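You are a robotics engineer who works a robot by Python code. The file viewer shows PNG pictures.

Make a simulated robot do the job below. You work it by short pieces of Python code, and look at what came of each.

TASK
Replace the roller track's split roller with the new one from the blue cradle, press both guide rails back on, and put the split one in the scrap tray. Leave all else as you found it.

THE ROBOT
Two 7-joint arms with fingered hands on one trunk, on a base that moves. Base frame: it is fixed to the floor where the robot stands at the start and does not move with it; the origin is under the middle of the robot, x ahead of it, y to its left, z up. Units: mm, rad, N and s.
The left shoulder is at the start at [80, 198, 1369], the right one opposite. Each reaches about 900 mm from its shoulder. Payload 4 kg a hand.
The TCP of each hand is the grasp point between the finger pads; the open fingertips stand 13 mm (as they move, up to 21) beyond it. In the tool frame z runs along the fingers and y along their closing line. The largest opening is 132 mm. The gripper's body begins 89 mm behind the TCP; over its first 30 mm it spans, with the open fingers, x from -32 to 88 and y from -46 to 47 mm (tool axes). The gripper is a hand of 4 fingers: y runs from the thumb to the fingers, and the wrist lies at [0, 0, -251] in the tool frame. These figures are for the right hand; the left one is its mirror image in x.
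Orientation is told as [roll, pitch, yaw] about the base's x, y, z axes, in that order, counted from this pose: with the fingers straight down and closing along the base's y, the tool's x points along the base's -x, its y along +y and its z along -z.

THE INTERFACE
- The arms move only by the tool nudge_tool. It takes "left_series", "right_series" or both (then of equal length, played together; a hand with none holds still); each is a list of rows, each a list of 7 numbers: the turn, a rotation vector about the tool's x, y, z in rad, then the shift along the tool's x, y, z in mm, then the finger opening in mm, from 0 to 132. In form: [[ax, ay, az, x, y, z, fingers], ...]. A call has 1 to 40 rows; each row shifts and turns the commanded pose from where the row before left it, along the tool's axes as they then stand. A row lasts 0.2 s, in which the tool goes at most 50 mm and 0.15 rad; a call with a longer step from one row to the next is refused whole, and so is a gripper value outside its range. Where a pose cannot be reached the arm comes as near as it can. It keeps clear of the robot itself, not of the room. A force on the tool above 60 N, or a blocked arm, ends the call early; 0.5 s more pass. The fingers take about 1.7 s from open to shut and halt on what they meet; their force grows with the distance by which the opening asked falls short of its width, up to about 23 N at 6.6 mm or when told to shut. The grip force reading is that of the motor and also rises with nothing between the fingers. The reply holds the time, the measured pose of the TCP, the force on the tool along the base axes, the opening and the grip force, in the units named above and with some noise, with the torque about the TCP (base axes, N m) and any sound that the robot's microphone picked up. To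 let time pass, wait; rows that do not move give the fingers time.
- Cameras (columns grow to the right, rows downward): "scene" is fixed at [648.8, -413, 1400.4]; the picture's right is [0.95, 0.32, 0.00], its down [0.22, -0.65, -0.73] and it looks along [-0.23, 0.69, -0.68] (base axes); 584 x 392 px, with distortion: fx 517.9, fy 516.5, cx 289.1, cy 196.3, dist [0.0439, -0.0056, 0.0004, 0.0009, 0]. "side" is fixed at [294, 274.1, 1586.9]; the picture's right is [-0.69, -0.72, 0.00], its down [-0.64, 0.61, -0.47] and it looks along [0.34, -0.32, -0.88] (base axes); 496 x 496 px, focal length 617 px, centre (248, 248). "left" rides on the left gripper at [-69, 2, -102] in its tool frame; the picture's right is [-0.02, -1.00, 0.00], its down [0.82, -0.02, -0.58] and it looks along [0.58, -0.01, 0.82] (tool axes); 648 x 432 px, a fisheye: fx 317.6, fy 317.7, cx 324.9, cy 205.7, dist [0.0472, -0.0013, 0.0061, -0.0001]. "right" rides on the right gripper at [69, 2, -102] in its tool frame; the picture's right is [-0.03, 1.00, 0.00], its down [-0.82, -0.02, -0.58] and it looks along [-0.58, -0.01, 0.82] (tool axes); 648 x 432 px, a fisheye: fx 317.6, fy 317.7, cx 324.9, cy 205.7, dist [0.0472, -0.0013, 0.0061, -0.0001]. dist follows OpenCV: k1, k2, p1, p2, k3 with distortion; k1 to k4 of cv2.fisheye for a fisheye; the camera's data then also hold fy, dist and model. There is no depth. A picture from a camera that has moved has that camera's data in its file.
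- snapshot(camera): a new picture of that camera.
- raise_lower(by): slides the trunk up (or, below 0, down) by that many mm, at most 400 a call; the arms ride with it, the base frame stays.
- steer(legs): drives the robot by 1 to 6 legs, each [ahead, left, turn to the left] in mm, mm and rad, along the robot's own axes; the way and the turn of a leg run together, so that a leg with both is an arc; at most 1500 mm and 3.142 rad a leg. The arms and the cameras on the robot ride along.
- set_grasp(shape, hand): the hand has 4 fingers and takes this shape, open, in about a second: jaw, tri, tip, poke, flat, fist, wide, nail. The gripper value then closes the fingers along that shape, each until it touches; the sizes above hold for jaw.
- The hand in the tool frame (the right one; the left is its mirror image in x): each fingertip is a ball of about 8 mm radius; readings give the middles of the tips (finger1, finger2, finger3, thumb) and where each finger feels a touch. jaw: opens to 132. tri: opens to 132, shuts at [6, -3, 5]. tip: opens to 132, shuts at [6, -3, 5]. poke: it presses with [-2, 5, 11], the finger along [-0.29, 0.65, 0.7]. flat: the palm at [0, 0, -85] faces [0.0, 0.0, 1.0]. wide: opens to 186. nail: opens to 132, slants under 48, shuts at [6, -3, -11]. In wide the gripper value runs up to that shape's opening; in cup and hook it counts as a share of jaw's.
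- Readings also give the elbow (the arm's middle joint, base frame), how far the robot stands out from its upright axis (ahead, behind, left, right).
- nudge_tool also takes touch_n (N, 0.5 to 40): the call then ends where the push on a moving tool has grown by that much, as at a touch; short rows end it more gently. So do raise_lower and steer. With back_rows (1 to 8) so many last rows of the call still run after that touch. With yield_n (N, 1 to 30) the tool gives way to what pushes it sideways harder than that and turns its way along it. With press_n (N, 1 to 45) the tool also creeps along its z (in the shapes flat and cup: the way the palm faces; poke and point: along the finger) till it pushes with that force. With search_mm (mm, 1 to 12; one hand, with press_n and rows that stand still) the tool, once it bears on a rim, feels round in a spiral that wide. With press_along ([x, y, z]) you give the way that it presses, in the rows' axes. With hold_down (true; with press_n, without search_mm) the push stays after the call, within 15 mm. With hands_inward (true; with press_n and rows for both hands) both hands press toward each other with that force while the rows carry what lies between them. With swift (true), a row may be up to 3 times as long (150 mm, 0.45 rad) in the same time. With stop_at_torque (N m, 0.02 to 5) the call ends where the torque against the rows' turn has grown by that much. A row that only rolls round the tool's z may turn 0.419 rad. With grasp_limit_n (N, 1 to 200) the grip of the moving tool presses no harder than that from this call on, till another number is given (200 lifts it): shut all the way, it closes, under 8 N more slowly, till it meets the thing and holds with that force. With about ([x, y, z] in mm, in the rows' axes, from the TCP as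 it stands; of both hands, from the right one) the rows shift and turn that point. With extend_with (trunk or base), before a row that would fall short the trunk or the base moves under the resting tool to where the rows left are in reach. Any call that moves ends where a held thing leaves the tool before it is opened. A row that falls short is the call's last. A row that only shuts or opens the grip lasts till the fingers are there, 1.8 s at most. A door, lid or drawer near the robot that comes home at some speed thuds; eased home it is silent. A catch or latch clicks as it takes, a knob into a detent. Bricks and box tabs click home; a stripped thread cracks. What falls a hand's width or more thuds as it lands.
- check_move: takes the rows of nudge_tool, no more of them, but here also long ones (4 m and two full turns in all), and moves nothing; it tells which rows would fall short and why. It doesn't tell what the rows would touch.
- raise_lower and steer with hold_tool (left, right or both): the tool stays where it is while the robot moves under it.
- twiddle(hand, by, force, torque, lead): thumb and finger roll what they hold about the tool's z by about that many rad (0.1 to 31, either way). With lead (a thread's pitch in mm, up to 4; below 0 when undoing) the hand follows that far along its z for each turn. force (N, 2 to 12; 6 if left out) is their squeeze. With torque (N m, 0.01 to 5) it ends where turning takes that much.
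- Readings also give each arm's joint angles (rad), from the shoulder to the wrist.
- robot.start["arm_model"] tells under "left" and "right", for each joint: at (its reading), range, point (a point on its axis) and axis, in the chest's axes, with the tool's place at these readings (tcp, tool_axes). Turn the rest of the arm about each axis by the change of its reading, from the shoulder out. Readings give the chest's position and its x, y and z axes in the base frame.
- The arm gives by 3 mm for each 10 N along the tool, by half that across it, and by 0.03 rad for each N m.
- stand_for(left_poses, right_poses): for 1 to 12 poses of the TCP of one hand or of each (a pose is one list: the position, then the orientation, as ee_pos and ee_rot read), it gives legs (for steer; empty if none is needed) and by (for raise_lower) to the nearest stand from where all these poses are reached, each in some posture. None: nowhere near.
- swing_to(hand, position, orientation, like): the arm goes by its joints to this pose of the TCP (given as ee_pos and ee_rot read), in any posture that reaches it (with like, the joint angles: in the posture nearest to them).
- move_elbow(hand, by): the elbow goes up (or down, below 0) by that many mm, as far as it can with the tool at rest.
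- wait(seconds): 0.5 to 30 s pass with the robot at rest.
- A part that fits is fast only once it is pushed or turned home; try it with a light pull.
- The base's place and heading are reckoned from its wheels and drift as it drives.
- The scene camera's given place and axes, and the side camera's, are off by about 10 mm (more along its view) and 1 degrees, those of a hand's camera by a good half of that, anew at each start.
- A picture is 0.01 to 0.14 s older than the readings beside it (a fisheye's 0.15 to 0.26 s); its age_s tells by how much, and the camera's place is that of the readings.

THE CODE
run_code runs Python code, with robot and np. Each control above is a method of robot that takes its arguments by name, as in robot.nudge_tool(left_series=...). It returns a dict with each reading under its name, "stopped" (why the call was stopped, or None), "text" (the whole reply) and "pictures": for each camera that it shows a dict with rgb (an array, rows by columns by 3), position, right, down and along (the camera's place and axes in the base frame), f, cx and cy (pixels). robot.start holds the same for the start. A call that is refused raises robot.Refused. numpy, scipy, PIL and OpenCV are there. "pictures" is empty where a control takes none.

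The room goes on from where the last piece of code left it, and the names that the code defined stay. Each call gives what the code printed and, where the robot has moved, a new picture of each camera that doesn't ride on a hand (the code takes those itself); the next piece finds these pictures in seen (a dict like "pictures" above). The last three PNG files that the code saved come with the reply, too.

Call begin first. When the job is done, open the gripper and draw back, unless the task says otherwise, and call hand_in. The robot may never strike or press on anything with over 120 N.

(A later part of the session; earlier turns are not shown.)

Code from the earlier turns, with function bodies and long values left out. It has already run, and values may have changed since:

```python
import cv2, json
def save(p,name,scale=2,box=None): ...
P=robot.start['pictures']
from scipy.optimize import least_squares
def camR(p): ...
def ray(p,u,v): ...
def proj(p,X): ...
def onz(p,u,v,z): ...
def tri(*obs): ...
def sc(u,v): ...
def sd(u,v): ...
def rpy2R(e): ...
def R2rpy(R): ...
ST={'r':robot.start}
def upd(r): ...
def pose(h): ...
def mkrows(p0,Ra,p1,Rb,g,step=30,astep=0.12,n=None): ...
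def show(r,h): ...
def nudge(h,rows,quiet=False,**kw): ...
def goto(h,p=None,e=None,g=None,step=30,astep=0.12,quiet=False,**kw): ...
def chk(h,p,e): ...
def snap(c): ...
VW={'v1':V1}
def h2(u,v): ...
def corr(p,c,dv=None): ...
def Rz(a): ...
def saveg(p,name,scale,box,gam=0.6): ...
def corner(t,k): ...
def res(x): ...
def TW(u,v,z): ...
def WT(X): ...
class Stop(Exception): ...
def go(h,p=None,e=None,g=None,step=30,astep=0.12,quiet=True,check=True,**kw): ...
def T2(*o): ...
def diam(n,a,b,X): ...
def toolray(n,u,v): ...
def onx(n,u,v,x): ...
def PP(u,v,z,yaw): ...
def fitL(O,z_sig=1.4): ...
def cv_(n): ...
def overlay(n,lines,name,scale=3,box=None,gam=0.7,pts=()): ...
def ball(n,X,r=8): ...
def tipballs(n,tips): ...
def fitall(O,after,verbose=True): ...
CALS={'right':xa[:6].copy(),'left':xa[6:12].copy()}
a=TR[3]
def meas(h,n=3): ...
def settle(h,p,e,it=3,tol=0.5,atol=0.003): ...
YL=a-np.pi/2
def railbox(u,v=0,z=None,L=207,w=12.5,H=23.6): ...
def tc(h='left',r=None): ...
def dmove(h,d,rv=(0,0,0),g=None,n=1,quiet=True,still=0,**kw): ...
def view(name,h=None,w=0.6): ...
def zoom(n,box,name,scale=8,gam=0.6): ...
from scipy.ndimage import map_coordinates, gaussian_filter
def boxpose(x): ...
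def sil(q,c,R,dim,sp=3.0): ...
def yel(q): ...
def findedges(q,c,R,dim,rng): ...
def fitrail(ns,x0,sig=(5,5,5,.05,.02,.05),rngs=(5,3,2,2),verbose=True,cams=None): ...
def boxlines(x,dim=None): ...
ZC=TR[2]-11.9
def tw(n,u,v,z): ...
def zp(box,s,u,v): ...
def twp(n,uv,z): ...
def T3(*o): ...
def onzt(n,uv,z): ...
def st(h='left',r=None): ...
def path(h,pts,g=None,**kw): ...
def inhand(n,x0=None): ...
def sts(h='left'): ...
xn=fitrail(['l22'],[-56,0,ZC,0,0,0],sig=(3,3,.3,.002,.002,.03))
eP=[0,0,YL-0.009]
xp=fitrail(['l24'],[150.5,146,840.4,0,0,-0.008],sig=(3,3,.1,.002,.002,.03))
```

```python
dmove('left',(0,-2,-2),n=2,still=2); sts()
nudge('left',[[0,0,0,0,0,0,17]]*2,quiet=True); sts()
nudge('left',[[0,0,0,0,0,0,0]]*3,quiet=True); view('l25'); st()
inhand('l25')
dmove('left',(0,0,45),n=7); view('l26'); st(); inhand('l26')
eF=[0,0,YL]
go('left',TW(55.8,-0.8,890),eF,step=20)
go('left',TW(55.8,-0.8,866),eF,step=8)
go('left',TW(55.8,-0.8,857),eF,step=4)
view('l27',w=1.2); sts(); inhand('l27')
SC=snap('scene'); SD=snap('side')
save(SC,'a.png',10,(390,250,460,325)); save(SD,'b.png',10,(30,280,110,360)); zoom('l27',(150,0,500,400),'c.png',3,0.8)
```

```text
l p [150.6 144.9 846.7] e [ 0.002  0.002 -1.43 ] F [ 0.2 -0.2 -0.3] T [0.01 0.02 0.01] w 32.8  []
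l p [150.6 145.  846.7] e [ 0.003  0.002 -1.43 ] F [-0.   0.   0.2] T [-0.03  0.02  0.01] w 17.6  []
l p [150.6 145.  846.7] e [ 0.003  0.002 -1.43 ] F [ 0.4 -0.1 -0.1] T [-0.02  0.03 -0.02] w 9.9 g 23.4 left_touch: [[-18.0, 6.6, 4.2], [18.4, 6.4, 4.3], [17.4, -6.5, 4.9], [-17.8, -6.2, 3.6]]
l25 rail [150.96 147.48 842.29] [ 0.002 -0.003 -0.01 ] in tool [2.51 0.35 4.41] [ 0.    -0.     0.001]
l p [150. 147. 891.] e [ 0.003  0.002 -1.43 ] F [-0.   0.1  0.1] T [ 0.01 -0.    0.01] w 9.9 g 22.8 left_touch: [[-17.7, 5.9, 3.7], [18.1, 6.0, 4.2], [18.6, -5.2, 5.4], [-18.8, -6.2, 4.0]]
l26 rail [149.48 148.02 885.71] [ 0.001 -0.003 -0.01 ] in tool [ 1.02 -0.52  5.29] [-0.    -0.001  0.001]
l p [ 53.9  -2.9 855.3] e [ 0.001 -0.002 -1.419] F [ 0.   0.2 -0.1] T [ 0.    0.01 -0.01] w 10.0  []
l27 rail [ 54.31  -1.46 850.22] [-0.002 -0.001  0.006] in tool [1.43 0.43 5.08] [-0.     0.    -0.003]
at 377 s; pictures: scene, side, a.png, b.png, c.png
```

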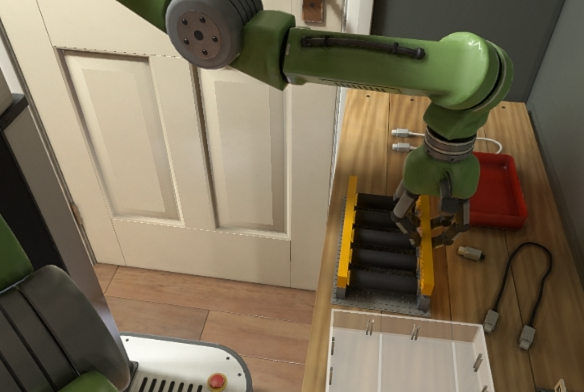

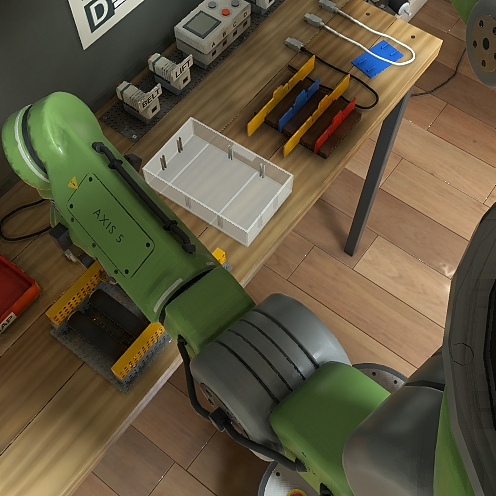

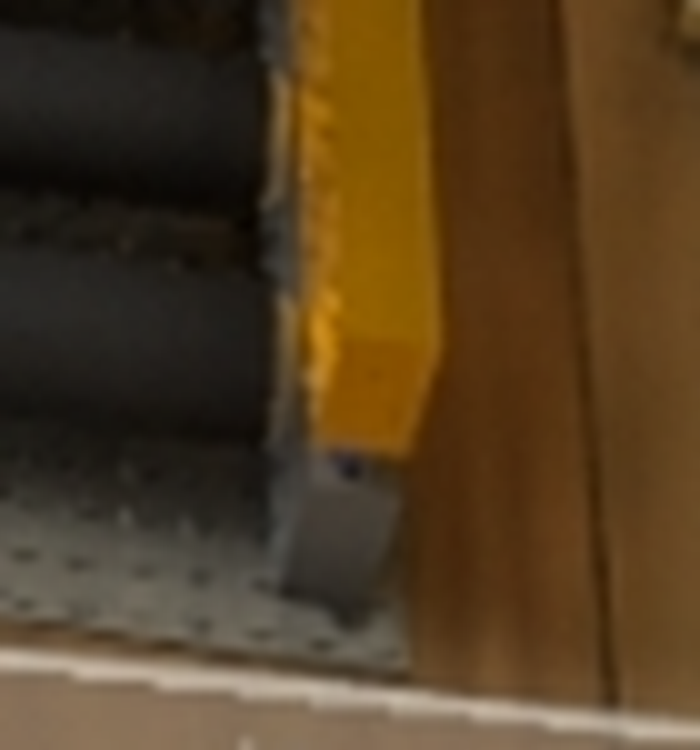

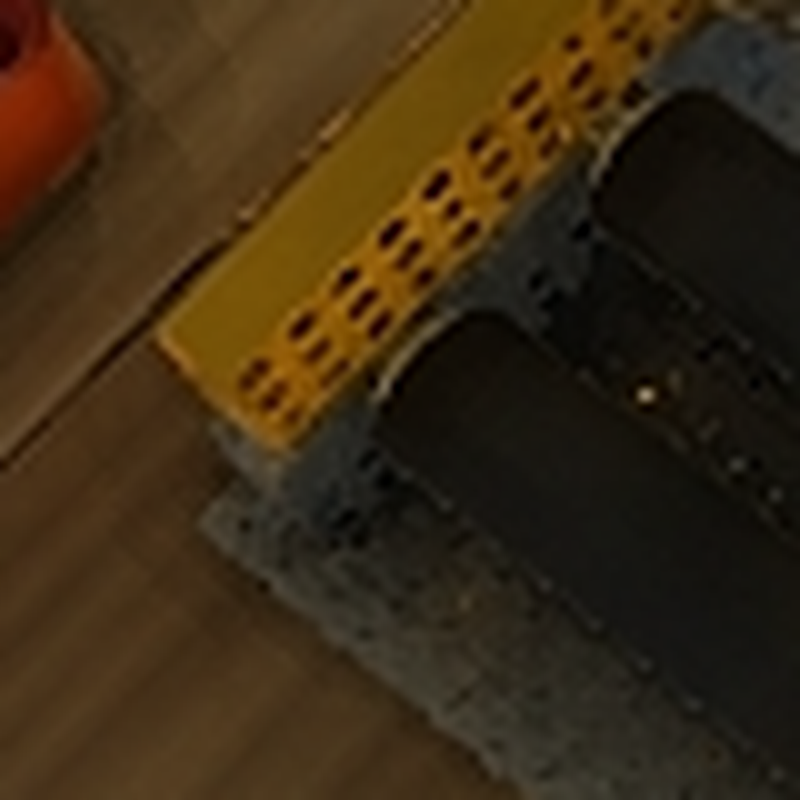

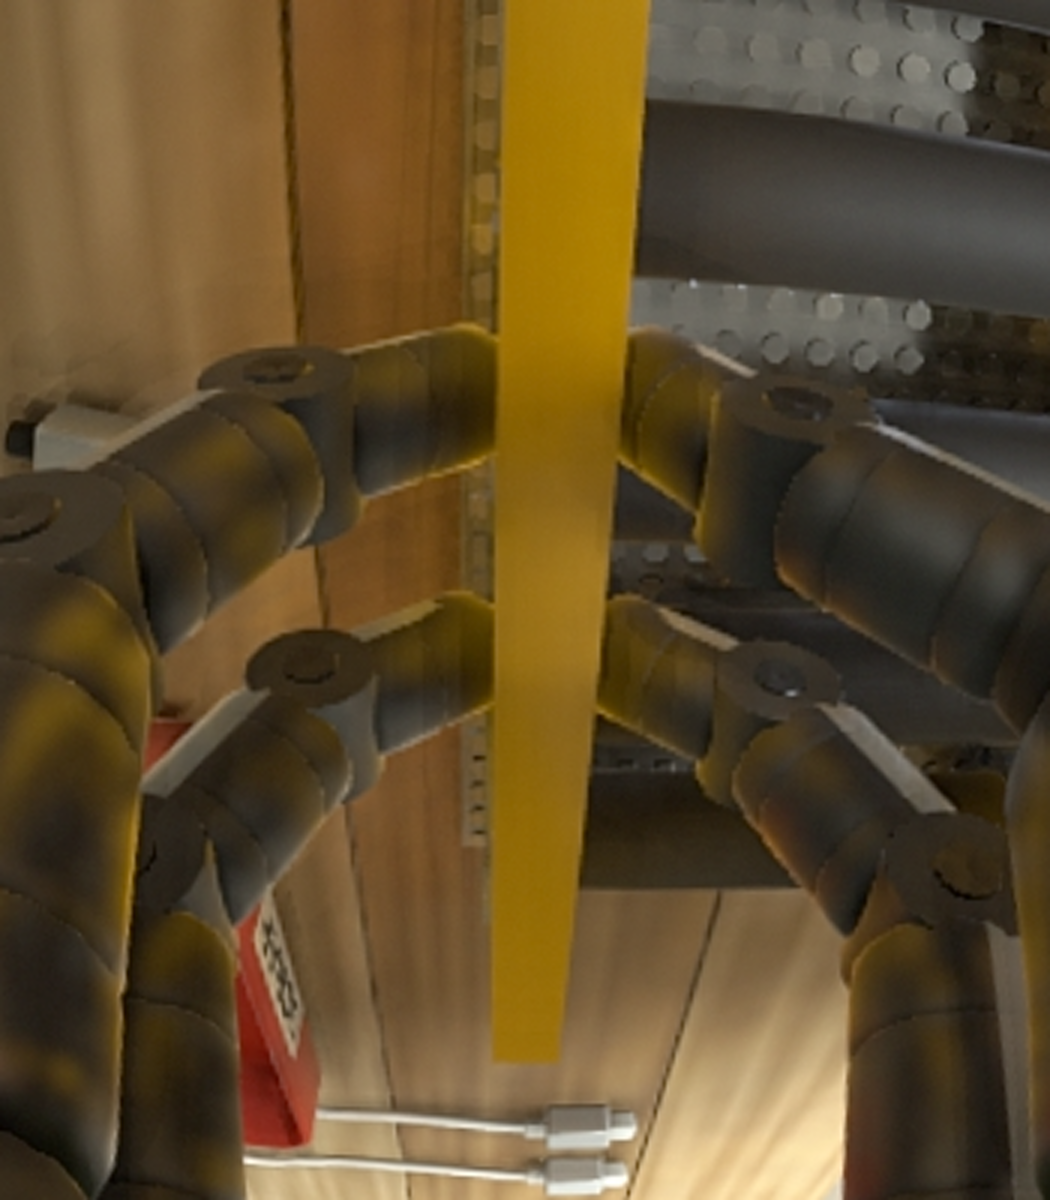

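```python
from scipy.ndimage import binary_erosion
def gray(q): return cv2.cvtColor(np.asarray(q['rgb']).astype(np.uint8),cv2.COLOR_RGB2GRAY).astype(np.float32)
def hp(g): 
    g=np.log(g+8); return gaussian_filter(g,0.8)-gaussian_filter(g,5)
REG=[((372,0,490,22),804),((372,96,462,122),804),((20,0,300,100),800.5),((40,100,140,150),800.5),((258,335,305,425),800.5),((345,308,420,425),802)]
def relpose(nref,n,reg=REG):
    q0=cv_(nref);q1=cv_(n);g0=hp(gray(q0));g1=hp(gray(q1)); X=[];V=[]
    for (x0_,y0_,x1_,y1_),z in reg:
        uu,vv=np.meshgrid(np.arange(x0_,x1_,1.5),np.arange(y0_+3,y1_,1.5)); uv=np.stack([uu.ravel(),vv.ravel()],1)
        K=np.array([[q0['f'],0,q0['cx']],[0,q0['fy'],q0['cy']],[0,0,1.]])
        xy=cv2.fisheye.undistortPoints(uv[None].astype(float),K,np.array(q0['dist'],float))[0]
        d=np.c_[xy,np.ones(len(xy))]@camR(q0).T; X.append(q0['position']+d*((z-q0['position'][2])/d[:,2])[:,None]); V.append(map_coordinates(g0,[uv[:,1],uv[:,0]],order=1))
    X=np.vstack(X);V=np.concatenate(V)
    def cam(x): return corr(q1,np.zeros(6),np.r_[Rz(a)@x[:3],Rz(a)@x[3:]])
    def res(x):
        uv=proj(cam(x),X); return np.r_[(map_coordinates(g1,[uv[:,1],uv[:,0]],order=1,mode='nearest')-V)/0.05,x[:3]/1.0,x[3:]/0.002]
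    best=None
    for s0 in [(0,0),(1.5,0),(-1.5,0),(0,1.5),(0,-1.5)]:
        s=least_squares(res,np.r_[s0,0,0,0,0],loss='cauchy',x_scale=[1,1,1,.005,.005,.005],diff_step=None)
        if best is None or s.cost<best.cost: best=s
    print('cam corr',best.x[:3].round(2),best.x[3:].round(4),'cost',round(best.cost/len(V),3))
    return cam(best.x)
def railvis(n,q,ztool=None):
    p=VW[n]; t=WT(q['position']+p['R']@(-(VW[n]['R'].T@(cv_(n)['position']-p['position']))-np.array([-69,2,-102.]))) 
    return t
def railfrom(q,x0):
    return fitrail(['-'],x0,sig=(3,3,.05,.001,.001,.03),cams=[q],verbose=False)
q6=cv_('l6'); x6=railfrom(q6,[56,0,841.5,0,0,0]); print('seated',x6, 'cam',WT(q6['position']))
def offs(n):
    q=relpose('l6',n); dz=q['position'][2]-q6['position'][2]
    x=railfrom(q,x6+[0,0,dz,0,0,0]); d=x-x6; print(n,'rail offset from seat',d[:3].round(2),'yaw',d[5].round(4)); return d
offs('l27'); offs('l5'); 
for cam0,cam1,nm in ((P['scene'],SC,'scene'),(P['side'],SD,'side')):
    best=None
    X0=np.array([56,0,842.,0,0,0])
    # shift the camera so that the start picture fits the model
    obs={'scene':[(TW(-56,-103.7,854),sc(170,587)),(TW(-56,103.7,854),sc(213,184)),(TW(56,-103.7,854),sc(513,632)),(TW(56,103.7,854),sc(497,213))],
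         'side':[(TW(-56,-103.7,854),sd(663,750)),(TW(-56,103.7,854),sd(342,1102)),(TW(56,-103.7,854),sd(473,619)),(TW(56,103.7,854),sd(146,944))]}[nm]
    s=least_squares(lambda c:np.r_[np.concatenate([proj(corr(cam0,c),X)[0]-o[1:] for X,o in obs])/0.5,c[:3]/12,c[3:]/0.018],np.zeros(6))
    CALS[nm]=s.x
    xa_=fitrail([nm],X0,sig=(3,3,.05,.001,.001,.03),cams=[corr(cam0,s.x)],rngs=(2,1.5,1.5))
    xb_=fitrail([nm],X0+[0,0,9.3,0,0,0],sig=(3,3,.05,.001,.001,.03),cams=[corr(cam1,s.x)],rngs=(2,1.5,1.5)); print(nm,(xb_-xa_).round(4))
```

```text
seated [ 55.169  -1.241 841.454  -0.     -0.     -0.001] cam [ 60.3   -59.229 941.884]
cam corr [-1.22  0.4  -0.12] [ 0.002 -0.001 -0.002] cost 0.085
l27 rail offset from seat [-1.89  0.15  8.94] yaw 0.0046
cam corr [-0.22  0.34 -1.22] [-0. -0. -0.] cost 0.069
l5 rail offset from seat [-0.14 -6.51  3.23] yaw -0.0022
['scene'] x [ 56.45   0.84 841.99] [-0.    -0.002 -0.001] sg [0.08 0.25 0.05] [0.001 0.003 0.001] n [183] med 0.55
['scene'] x [ 54.77  -0.15 851.3 ] [ 0.    -0.     0.004] sg [0.15 0.32 0.05] [0.001 0.001 0.002] n [109] med 0.51
scene [-1.687 -0.99   9.304  0.     0.002  0.005]
['side'] x [ 54.65   2.34 842.01] [-0.001 -0.002  0.017] sg [0.08 0.15 0.05] [0.001 0.002 0.001] n [184] med 0.58
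['side'] x [ 53.12   1.67 851.3 ] [0.    0.    0.025] sg [0.34 0.15 0.05] [0.001 0.001 0.005] n [71] med 0.47
side [-1.53  -0.665  9.293  0.001  0.002  0.008]
at 377 s; pictures: none, as the robot has not moved
```

```python
def fixed(dz):
    out=[]
    for nm in ('scene','side'):
        c1=snap(nm); X0=np.array([56,0,842.,0,0,0])
        xa_=fitrail([nm],X0,sig=(3,3,.05,.001,.001,.03),cams=[corr(P[nm],CALS[nm])],rngs=(2,1.5,1.5),verbose=False)
        xb_=fitrail([nm],X0+[0,0,dz,0,0,0],sig=(3,3,.05,.001,.001,.03),cams=[corr(c1,CALS[nm])],rngs=(2,1.5,1.5),verbose=False); print(nm,(xb_-xa_).round(4))
dmove('left',(1.7,0.4,-1.5),rv=(0,0,-0.005),n=2,still=3); sts()
view('l28',w=1.0); sts(); d=offs('l28'); fixed(d[2])
```

```text
l p [ 54.9  -0.6 853.4] e [-0.001  0.001 -1.429] F [ 0.2  0.1 -0. ] T [ 0.01 -0.    0.03] w 10.0  []
l p [ 54.9  -0.5 853.3] e [-0.001  0.001 -1.429] F [ 0.2  0.  -0.4] T [ 0.01 -0.   -0.01] w 10.0  []
cam corr [-1.25  1.05  0.14] [ 0.002 -0.001 -0.001] cost 0.08
l28 rail offset from seat [-1.21  1.62  7.12] yaw -0.0036
scene [-0.904  0.456  7.119  0.     0.002 -0.004]
side [-0.267  0.114  7.108  0.001  0.002  0.007]
at 379 s; pictures: scene, side
```

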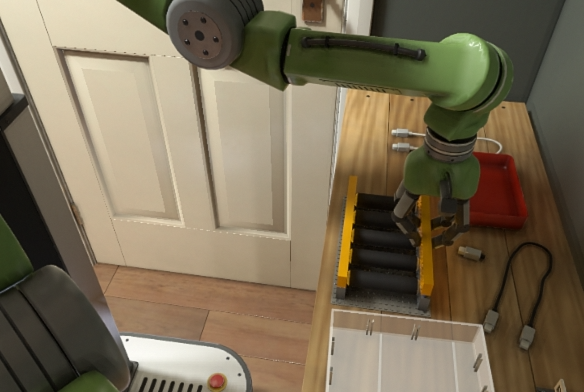

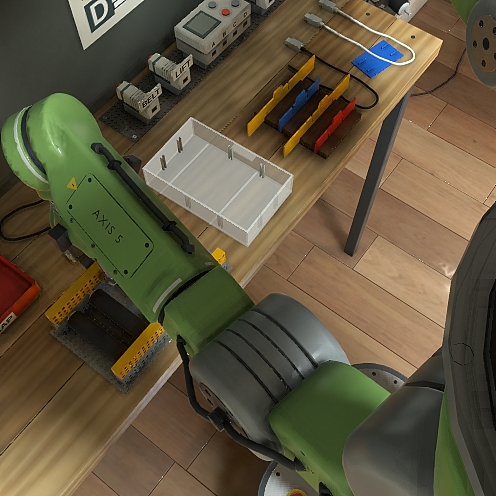

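```python
dmove('left',(0.7,-0.4,-0.5),rv=(0,0,0.002),still=3); sts()
view('l29',w=0.6); d=offs('l29'); fixed(d[2])
for i in range(16):
    r=dmove('left',(0,0,-0.7),still=3)
    if sts()>5 or 'heard' in r['text']: break
view('l30'); d=offs('l30'); fixed(d[2])
```

```text
l p [ 56.9  -3.6 852.9] e [-0.001  0.001 -1.429] F [ 0.1  0.2 -0.6] T [ 0.    0.02 -0.01] w 10.0  []
cam corr [-0.8   0.95 -0.55] [ 0.001  0.003 -0.002] cost 0.08
l29 rail offset from seat [0.01 0.38 7.84] yaw -0.0037
scene [-0.104 -0.476  7.843  0.     0.002 -0.002]
side [ 0.563 -0.404  7.832  0.001  0.002 -0.001]
l p [ 56.   -1.9 853.3] e [-0.001  0.001 -1.429] F [ 0.   0.1 -0.2] T [-0.02 -0.03  0.  ] w 10.0  []
l p [ 55.4  -1.5 851.4] e [-0.001  0.001 -1.429] F [-0.3  0.4 -0.6] T [-0.02 -0.04  0.01] w 10.0  []
l p [ 56.5  -1.7 851.9] e [-0.001  0.001 -1.429] F [ 0.1 -0.1 -0.4] T [-0.   -0.03 -0.01] w 10.0  []
l p [ 57.7  -0.8 851.4] e [-0.001  0.001 -1.429] F [-0.  -0.2 -0. ] T [-0.01 -0.04 -0.01] w 10.0  []
l p [ 57.6  -0.8 851. ] e [-0.001  0.001 -1.429] F [0.2 0.5 0.7] T [-0.03  0.02 -0.01] w 10.0  []
l p [ 56.2  -1.2 851.2] e [ 0.001  0.001 -1.429] F [0.8 1.2 2.5] T [ 0.01 -0.01  0.05] w 10.2  []
l p [ 56.2  -1.2 851.2] e [ 0.001  0.001 -1.429] F [0.6 1.2 3.2] T [-0.02 -0.01 -0.01] w 10.2  []
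l p [ 56.1  -0.2 847.2] e [-0.001  0.001 -1.429] F [1.6 0.4 0.3] T [ 0.03 -0.01  0.02] w 10.0  []
l p [ 55.6  -0.8 846. ] e [-0.001  0.001 -1.429] F [1.2 0.6 0.2] T [0.   0.01 0.03] w 10.0  []
l p [ 55.2  -1.9 845.6] e [-0.001  0.001 -1.429] F [ 0.5  0.1 -0. ] T [-0.   -0.02  0.06] w 10.0  []
l p [ 55.   -1.4 844.9] e [-0.001  0.001 -1.429] F [0.5 0.5 0. ] T [0.04 0.   0.04] w 10.0  []
l p [ 55.   -1.4 844.4] e [-0.001  0.001 -1.429] F [ 0.7  0.1 -0. ] T [-0.   -0.01  0.07] w 10.0  []
l p [ 55.6  -1.5 844.6] e [-0.001  0.001 -1.429] F [0.7 0.5 1.4] T [0.   0.   0.04] w 10.0  []
l p [ 55.8  -1.3 844.6] e [ 0.001  0.001 -1.429] F [1.  0.8 3.4] T [-0.03  0.01  0.03] w 10.0  ['heard: snap']
cam corr [-0.25  1.12 -1.29] [-0.001  0.005 -0.001] cost 0.073
l30 rail offset from seat [ 0.15  1.5  -0.7 ] yaw -0.0014
scene [ 0.283  0.511 -0.697  0.     0.001 -0.002]
side [-0.268  0.736 -0.709  0.001  0.001 -0.009]
at 393 s; pictures: scene, side
```

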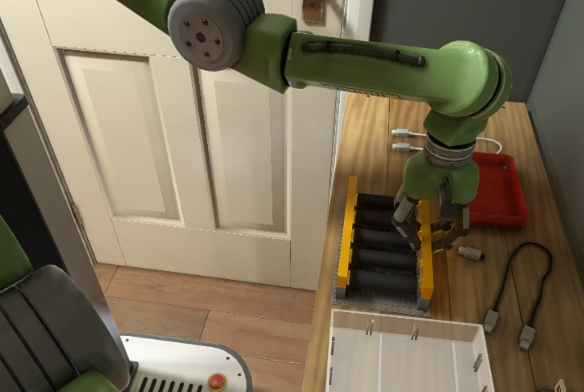

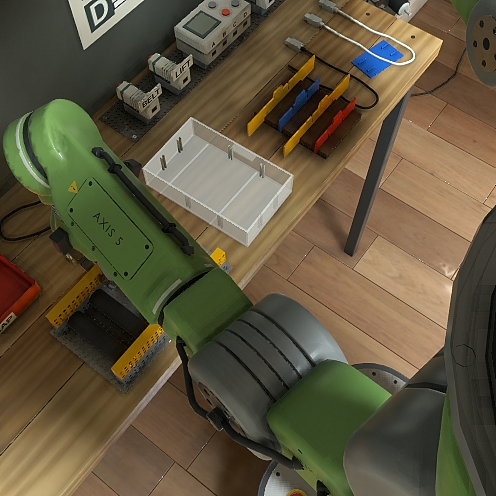

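```python
for i in range(8):
    dmove('left',(0,0,-0.7),still=3)
    if sts()>10: break
for i in range(12):
    dmove('left',(0,0,0.6),still=3)
    if sts()<-1.5: break
dmove('left',(0,0,-1.0),still=3); sts()
for g in (15,32):
    nudge('left',[[0,0,0,0,0,0,g]]*2,quiet=True); sts()
dmove('left',(0,0,45),n=5); sts()
fixed(0)
```

```text
l p [ 55.8  -1.3 844.6] e [ 0.001  0.001 -1.429] F [-0.   0.9  3.4] T [-0.01 -0.03  0.03] w 10.0  []
l p [ 55.9  -1.3 844.5] e [ 0.001  0.001 -1.429] F [-0.9  1.1  5.7] T [0.   0.03 0.02] w 10.1  []
l p [ 55.9  -1.3 844.4] e [ 0.001  0.001 -1.429] F [-1.4  1.2  7.5] T [-0.03  0.01  0.01] w 10.1  []
l p [ 55.9  -1.3 844.4] e [ 0.001  0.001 -1.429] F [-1.5  0.9  7.7] T [0.   0.03 0.05] w 10.1  []
l p [ 55.9  -1.4 844.3] e [ 0.004  0.001 -1.43 ] F [-0.7  1.4  9.4] T [-0.05  0.04  0.02] w 10.1  []
l p [ 56.   -1.3 844.2] e [ 0.004  0.001 -1.43 ] F [-2.7  1.1 12.2] T [0.02 0.08 0.  ] w 10.2  []
l p [ 55.9  -1.4 844.3] e [ 0.004  0.001 -1.43 ] F [-0.9  3.4 10.2] T [ 0.01 -0.01  0.02] w 10.2  []
l p [ 55.9  -1.4 844.3] e [ 0.004  0.001 -1.43 ] F [-1.   3.7 10. ] T [-0.    0.05  0.01] w 10.2  []
l p [ 55.9  -1.4 844.4] e [ 0.004  0.001 -1.43 ] F [0.5 1.9 7.6] T [0.01 0.02 0.03] w 10.1  []
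l p [ 55.9  -1.3 844.4] e [ 0.003  0.001 -1.43 ] F [-0.6  1.1  5.6] T [0.05 0.03 0.04] w 10.1  []
l p [ 55.9  -1.4 844.4] e [ 0.003  0.001 -1.43 ] F [-1.   0.9  5.7] T [-0.01  0.    0.02] w 10.2  []
l p [ 55.9  -1.5 844.5] e [ 0.003  0.001 -1.428] F [-0.5  0.7  4. ] T [ 0.01 -0.01  0.04] w 10.2  []
l p [ 55.9  -1.5 844.5] e [ 0.003  0.001 -1.428] F [-0.7  0.6  3.9] T [0.01 0.02 0.04] w 10.2  []
l p [ 55.9  -1.5 844.6] e [ 0.001  0.001 -1.428] F [0.5 0.4 2.2] T [-0.02  0.01  0.04] w 10.2  []
l p [ 55.8  -1.5 844.6] e [ 0.003  0.001 -1.428] F [2.9 0.7 1.6] T [0.03 0.01 0.04] w 10.1  []
l p [ 55.6  -1.3 844.7] e [ 0.001  0.003 -1.431] F [3.9 0.8 0. ] T [-0.01  0.01  0.01] w 10.1  []
l p [ 55.6  -1.3 844.7] e [ 0.001  0.003 -1.431] F [ 4.3  1.4 -1. ] T [ 0.   -0.04 -0.02] w 10.1  []
l p [ 55.6  -1.3 844.8] e [ 0.     0.003 -1.431] F [ 4.6  2.2 -2.6] T [ 0.01 -0.03 -0.03] w 9.8  []
l p [ 55.7  -1.2 844.7] e [ 0.     0.003 -1.431] F [ 2.5  0.9 -0.7] T [ 0.02 -0.05  0.01] w 9.9  []
l p [ 55.5  -1.4 845.1] e [ 0.     0.003 -1.431] F [1.1 0.5 0.2] T [0.   0.03 0.02] w 15.6  []
l p [ 54.7  -0.9 845.9] e [ 0.     0.003 -1.431] F [-0.1 -0.  -0.1] T [ 0.02 -0.   -0.05] w 31.6  []
l p [ 55.9  -0.6 891.1] e [ 0.001  0.003 -1.431] F [ 0.2 -0.8 -0.7] T [ 0.03 -0.    0.06] w 31.6  []
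scene [-0.088 -0.13   0.001 -0.     0.001  0.001]
side [-0.186  0.81  -0.009  0.001  0.001 -0.003]
at 415 s; pictures: scene, side
```

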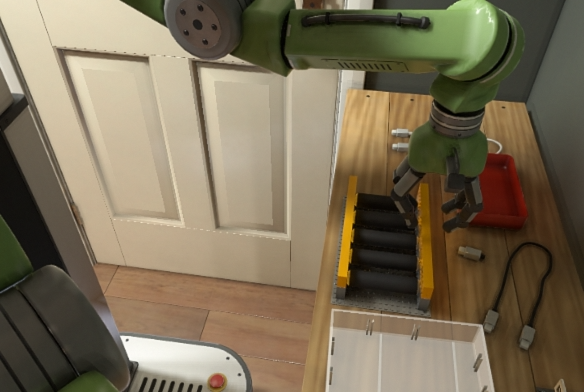

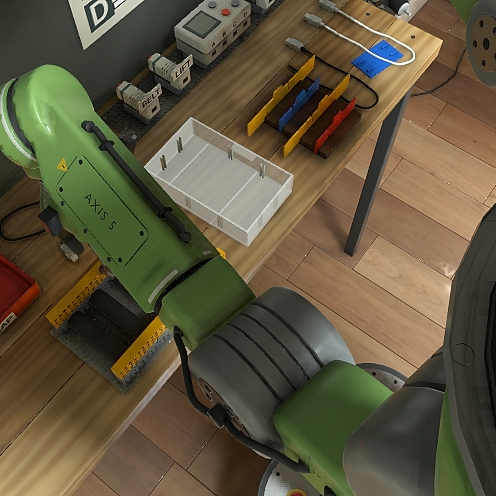

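```python
go('left',TW(0,60,925),[0,0,YL],g=40)
go('left',TW(-70,150,915),[0,0,YL+0.3]); sts()
print(ST['r']['stands out'],WT([*ST['r']['robot x, y, heading'][:2],0]))
for yy in (a+np.pi/2,a-np.pi/2):
    print(robot.stand_for(right_poses=[PP(165,152,819,yy),PP(165,152,900,yy)])['text'])
print('wall',tw('l22',500,790,800),tw('l22',680,800,800))
st('right')
```

```text
t=417.3 left pos [566.6, 259.9, 917.3] rot [-0.002, -0.008, -1.206] F [0.1, -0.6, -0.4] T [0.0, -0.03, 0.01] w 39.2 gf 0.0 stop stopped in row 4 (left hand): the arm was blocked (arm near the robot's body); the commanded pose is now the measured one
   > right_touch: [[18.2, 12.2, 4.8], [-18.5, 13.3, 4.9], [-17.6, -10.4, 4.7], [19.7, -11.7, 5.2]]
   > left joints allow a turn about the tool's z of: [4.363, -2.094]
   > stops so far: 3
   > stopped in row 4 (left hand): the arm was blocked (arm near the robot's body); the commanded pose is now the measured one
Traceback (most recent call last):
  File "code67", line 3, in <module>
    go('left',TW(-70,150,915),[0,0,YL+0.3]); sts()
    ~~^^^^^^^^^^^^^^^^^^^^^^^^^^^^^^^^^^^^^
  File "code14", line 15, in go
    raise Stop('stopped')
Stop: stopped
at 417 s; pictures: scene, side
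```

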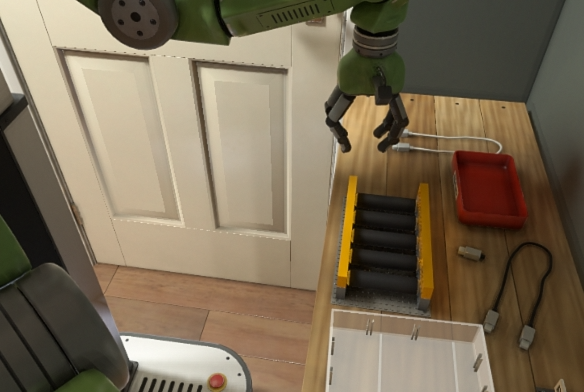

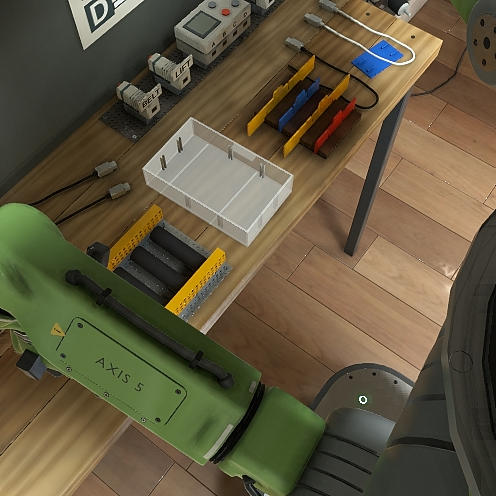

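```python
sts()
print(ST['r']['stands out'],WT([*ST['r']['robot x, y, heading'][:2],0]),ST['r']['trunk travel left (down, up)'],WT(ST['r']['left_elbow']))
for yy in (a+np.pi/2,a-np.pi/2):
    print(robot.stand_for(right_poses=[PP(165,152,819,yy),PP(165,152,900,yy)])['text'])
print('wall',tw('l22',500,790,800),tw('l22',680,800,800))
st('right')
```

```text
l p [-48.2 121.2 917.3] e [-0.002 -0.008 -1.206] F [ 0.  -0.6 -0.4] T [-0.   -0.03  0.01] w 39.2 stopped in row 4 (left hand): the arm was blocked (arm near the robot's body); the commanded pose is now the measured one []
[504.0, 275.0, 290.0, 543.0] [-458.88 -112.65    0.  ] [-771.0, 69.0] [-349.726   93.09  1124.6  ]
legs: [[150.0, 150.0, 0.0]]
by: -200.0
legs: [[150.0, 150.0, 0.0]]
by: -200.0
wall [ 51.5 442.8 800. ] [-91.3 450.3 800. ]
r p [  -0.6 -585.1  925. ] e [ 0.    -0.003 -0.203] F [ 0.6 -0.1 -0.3] T [-0.02 -0.03 -0.01] w 19.8 g 10.0 right_touch: [[18.2, 12.2, 4.8], [-18.5, 13.3, 4.9], [-17.6, -10.4, 4.7], [19.7, -11.7, 5.2]] stopped in row 4 (left hand): the arm was blocked (arm near the robot's body); the commanded pose is now the measured one
at 417 s; pictures: scene, side
```

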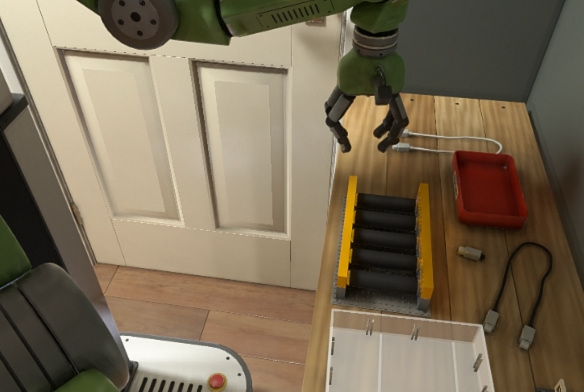

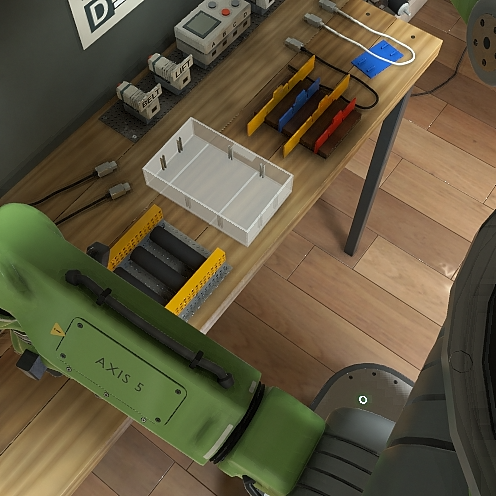

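```python
go('left',TW(0,200,920),[0,0,YL])
go('left',TW(-10,310,920),[0,0,YL]); sts()
YR=a+np.pi/2
go('right',[735,-260,930],[0,0,0.3],step=20)
go('right',TW(20,-130,925),[0,0,1.0],step=20)
go('right',TW(0,0,905),[0,0,YR],step=20)
go('right',TW(0,0,866),[0,0,YR],step=8)
view('r33'); st('right'); zoom('r33',(120,0,540,380),'a.png',3,0.7)
```

```text
l p [ -9.6 308.9 921.6] e [-0.008  0.    -1.425] F [-0.5  0.4 -0.4] T [-0.   -0.01 -0.03] w 39.2  []
r p [ -0.2  -1.5 865.6] e [-0.003  0.001  1.719] F [-0.1  0.2  0.2] T [ 0.    0.03 -0.02] w 21.6 g 10.3 right_touch: [[18.4, 12.3, 4.0], [-19.1, 13.1, 5.2], [-18.1, -10.8, 5.1], [19.1, -12.0, 4.2]]
at 431 s; pictures: scene, side, a.png
```

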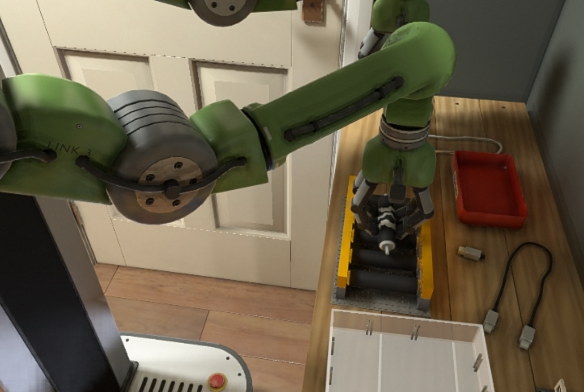

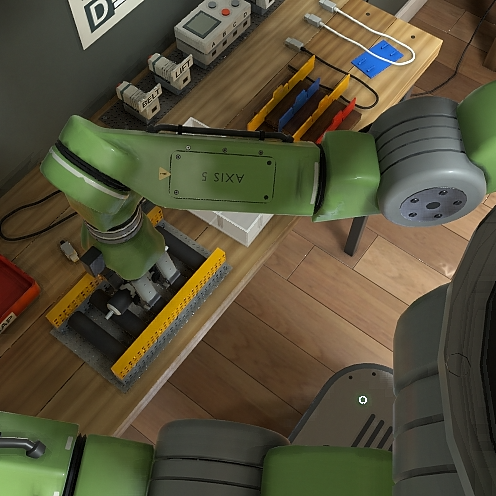

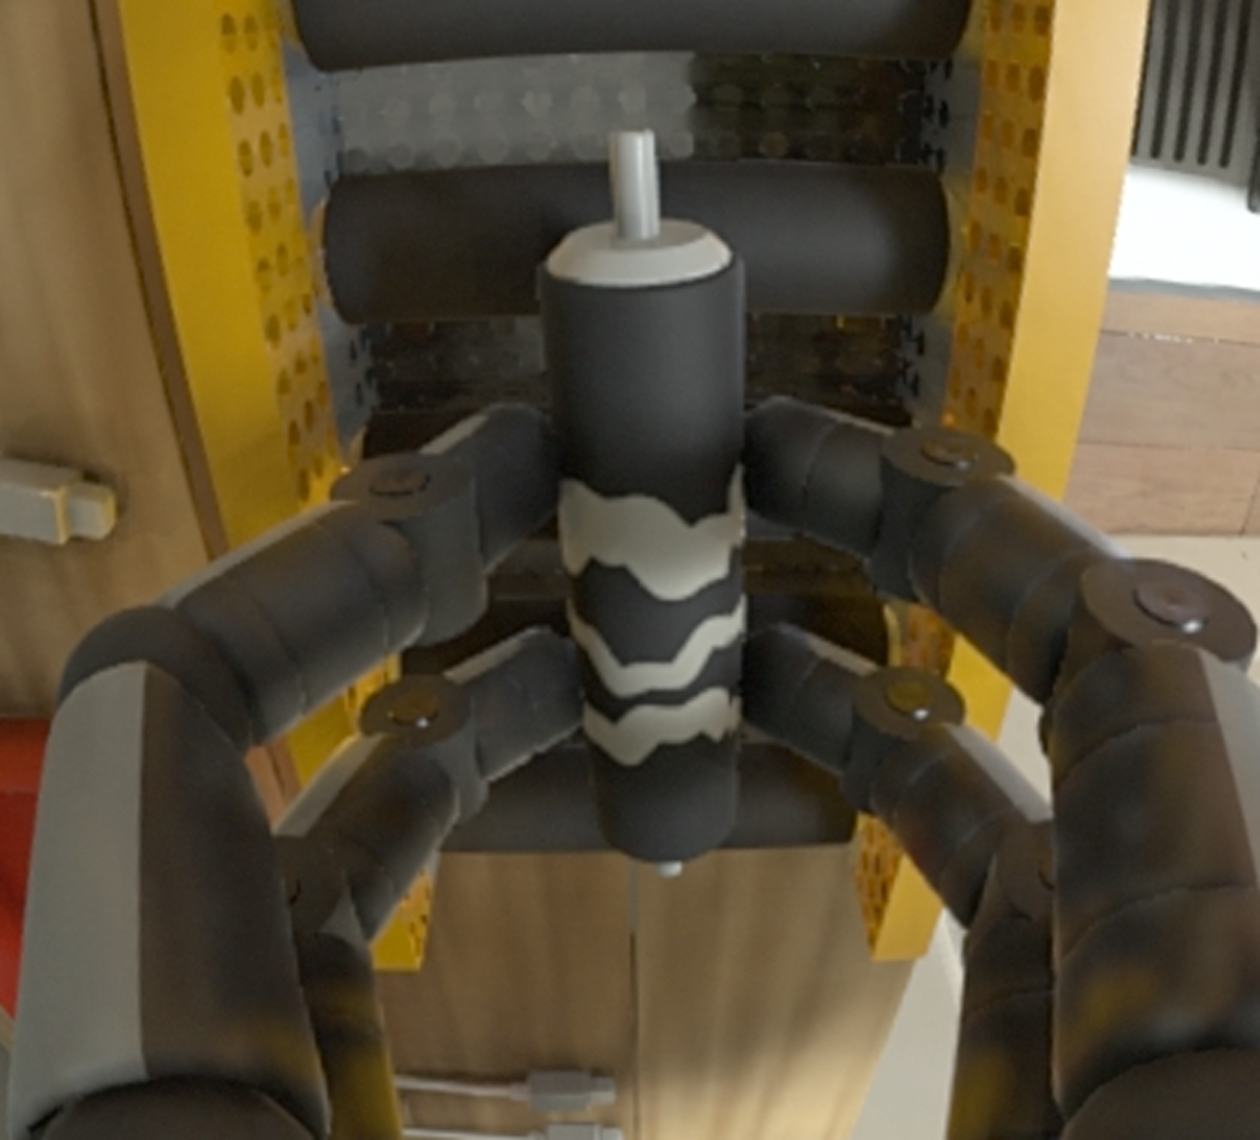

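```python
dmove('right',(0,-0.5,-15),n=20,touch_n=2.0); sts('right')
upd(robot.wait(seconds=0.5)); sts('right')
for g in (25,29,33):
    nudge('right',[[0,0,0,0,0,0,g]]*4,quiet=True); st('right')
A1=view('r34'); A2=view('r35',w=3)
save({'rgb':np.hstack([A1['rgb'][0:330,220:450],A2['rgb'][0:330,220:450]])},'a.png',3)
```

```text
r p [ -0.1  -0.4 852.3] e [0.005 0.002 1.72 ] F [-0.9 -0.3  0.6] T [-0.02 -0.02  0.03] w 21.7 stopped in row 20 (right hand): the force on the tool changed by as much as was asked; the commanded pose now lies on the row's line, as far along as the tool got []
r p [ -0.2  -0.4 852.3] e [0.005 0.002 1.72 ] F [0.1 0.2 0.3] T [ 0.05  0.   -0.01] w 21.7  []
r p [ -0.2  -0.5 852.4] e [0.005 0.002 1.72 ] F [-0.4 -0.3  0.3] T [ 0.   -0.05  0.  ] w 24.1 g 0.0 right_touch: [[17.4, 12.3, 5.0], [-19.2, 12.5, 5.2], [-17.4, -10.7, 5.1], [19.2, -12.4, 4.5]]
r p [ -0.2  -0.5 852.2] e [0.005 0.002 1.72 ] F [0.1 0.1 0.1] T [ 0.04 -0.01 -0.02] w 30.0 g 0.0
r p [ -0.2  -0.5 852.2] e [0.005 0.002 1.72 ] F [-0.2 -0.   0. ] T [ 0.01 -0.02 -0.02] w 33.7 g 0.1
at 443 s; pictures: scene, side, a.png
```

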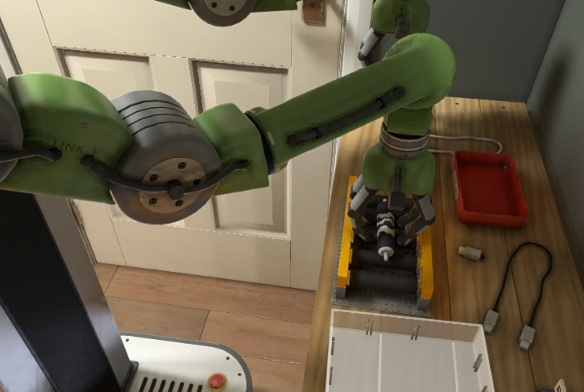

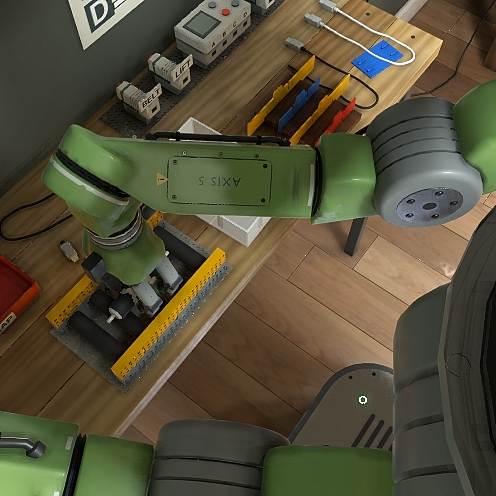

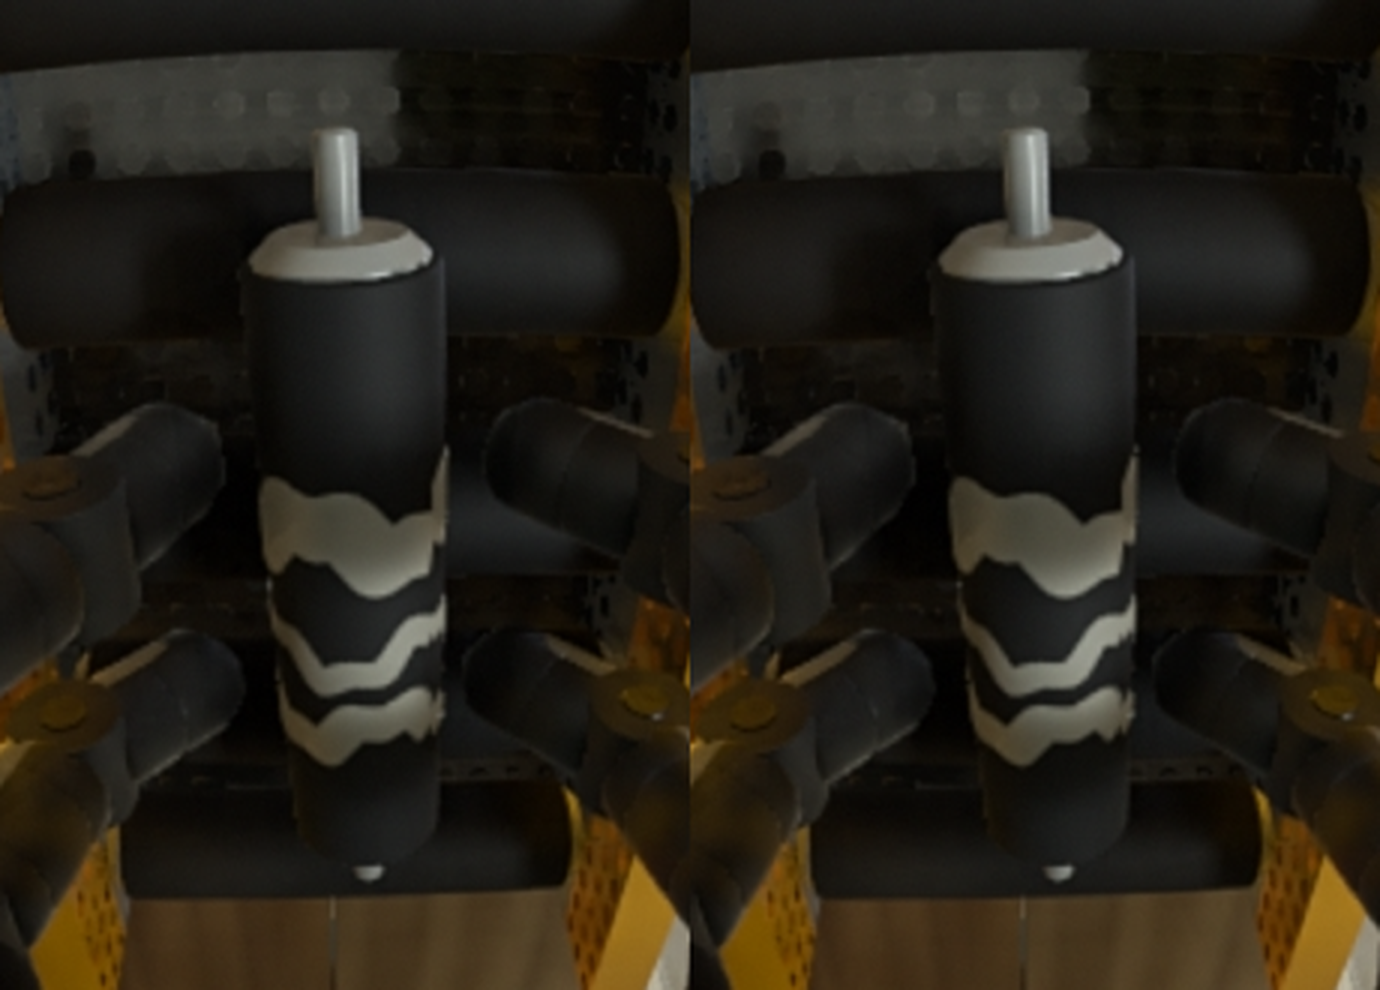

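```python
dmove('right',(0,0,60),n=8)
go('right',TW(20,-150,925),[0,0,1.0]); go('right',[735,-260,930],[0,0,0.3]); go('right',[720,-430,925],[0,0,0])
go('left',TW(10,150,915),[0,0,YL],g=34)
go('left',TW(0,0,900),[0,0,YL])
go('left',TW(0,0,880),[0,0,YL],step=8); view('l31'); sts()
zoom('l31',(120,0,540,380),'a.png',3,0.7)
```

```text
l p [  0.5   1.2 879.5] e [ 0.004 -0.004 -1.422] F [-0.2  0.   0. ] T [0.   0.02 0.01] w 34.9  []
at 456 s; pictures: scene, side, a.png
```

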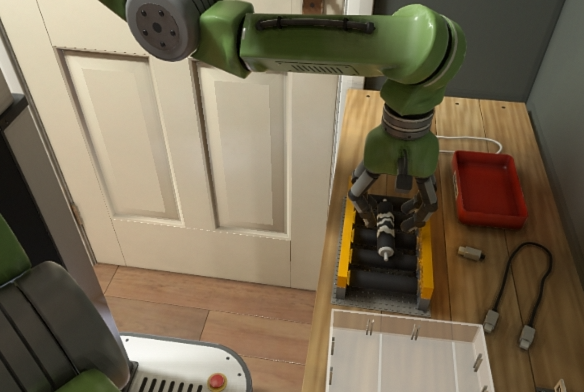

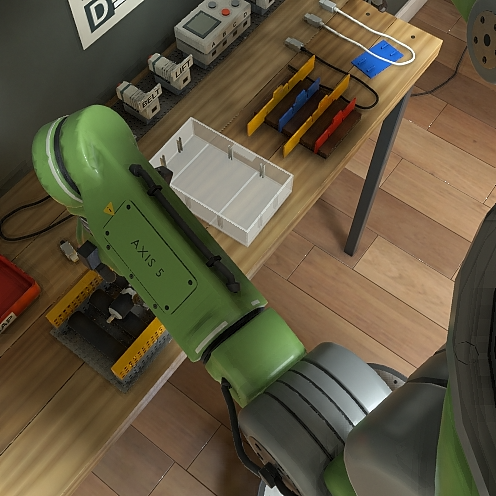

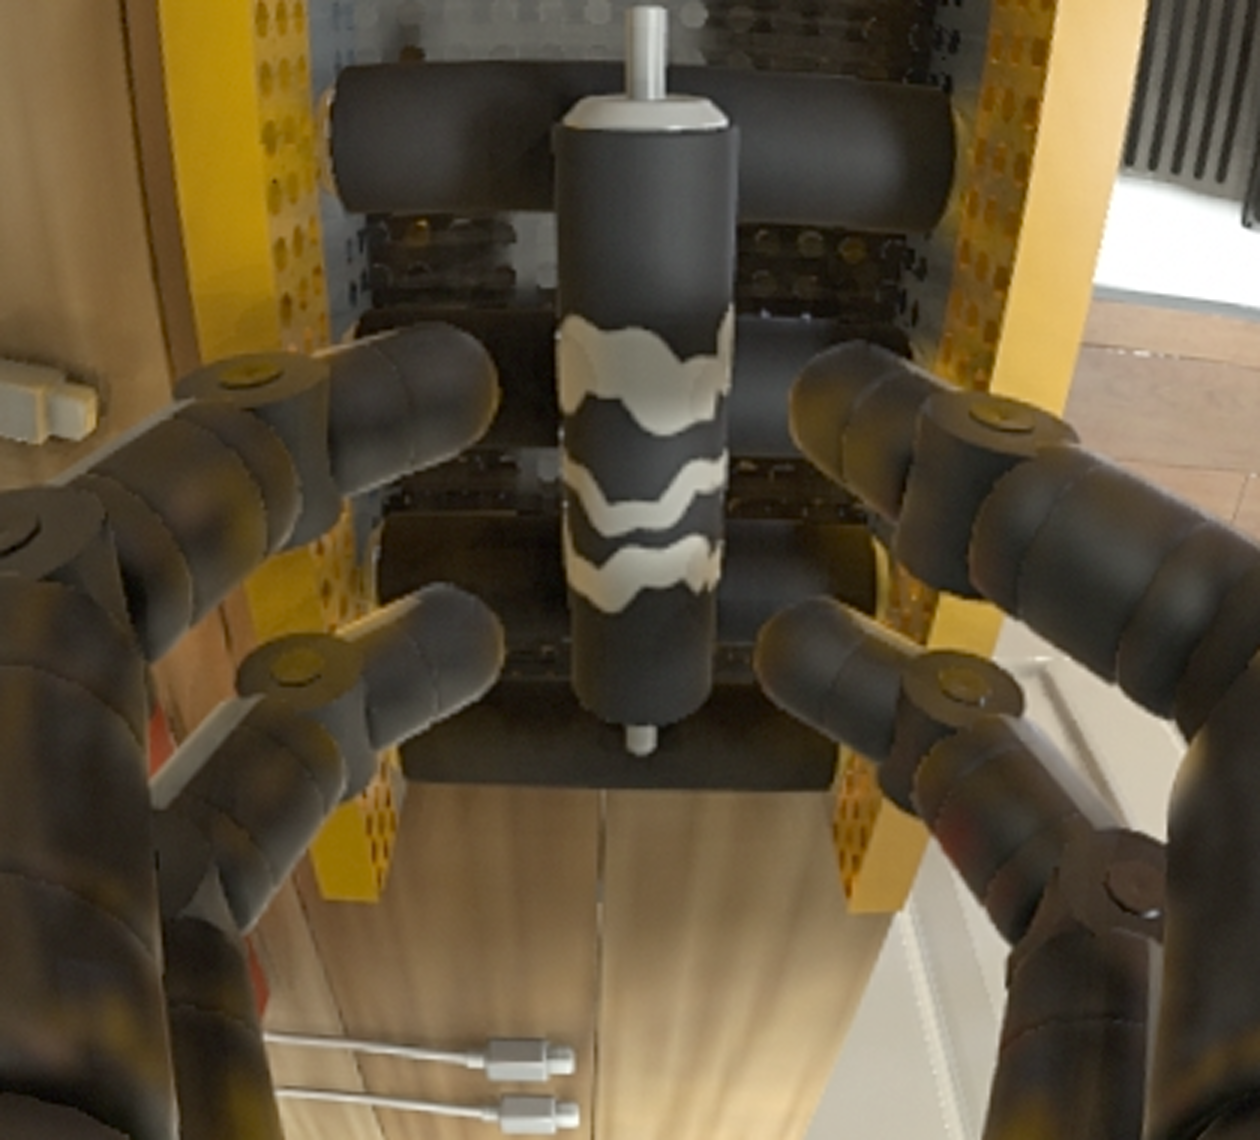

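```python
b=(120,0); e1=twp('l31',zp(b,3,648,8),848); e2=twp('l31',zp(b,3,641,752),848); c_=(e1+e2)/2; yaw_=-np.arctan2(e2[0]-e1[0],e2[1]-e1[1]); print(e1,e2,c_,yaw_)
go('left',TW(c_[0],c_[1],853),[0,0,YL+yaw_],step=5,touch_n=3); sts()
nudge('left',[[0,0,0,0,0,0,27]]*2,quiet=True)
nudge('left',[[0,0,0,0,0,0,10]]*3,quiet=True,grasp_limit_n=10); st()
dmove('left',(0,0,6),n=2,still=2); upd(robot.wait(seconds=2)); st()
assert ST['r']['left_grip_width']>19
dmove('left',(0,0,40),n=5)
go('left',TW(165,152,890),[0,0,YL],step=20); view('l32'); st()
zoom('l32',(0,0,648,432),'a.png',2,0.7)
```

```text
[  0.03 -60.81 848.  ] [ -4.42  62.25 848.  ] [ -2.195   0.72  848.   ] 0.036145472641912306
l p [ -2.1   0.8 851. ] e [-0.002  0.001 -1.383] F [ 0.2 -0.7 -0.9] T [ 0.01 -0.03  0.01] w 34.9  []
l p [ -4.4   0.5 852.7] e [-0.002  0.001 -1.383] F [0.  0.2 0.2] T [-0.02  0.   -0.01] w 21.7 g 9.7 left_touch: [[-17.5, 11.9, 5.0], [18.5, 11.5, 4.0], [18.1, -13.0, 4.2], [-18.2, -11.5, 4.9]]
l p [ -3.4   0.8 857.8] e [-0.005  0.002 -1.383] F [-0.1  0.  -0.2] T [ 0.02 -0.    0.  ] w 21.7 g 10.0 left_touch: [[-18.3, 12.1, 5.1], [16.8, 12.0, 4.6], [18.4, -12.1, 4.8], [-17.7, -12.0, 4.3]]
l p [165.9 154.4 890.7] e [-0.002  0.001 -1.42 ] F [ 0.2  0.3 -0.2] T [ 0.02 -0.02 -0.02] w 21.7 g 10.0 left_touch: [[-18.3, 11.8, 4.5], [17.1, 12.2, 3.9], [18.2, -11.7, 5.0], [-18.2, -12.1, 4.9]]
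at 470 s; pictures: scene, side, a.png
```

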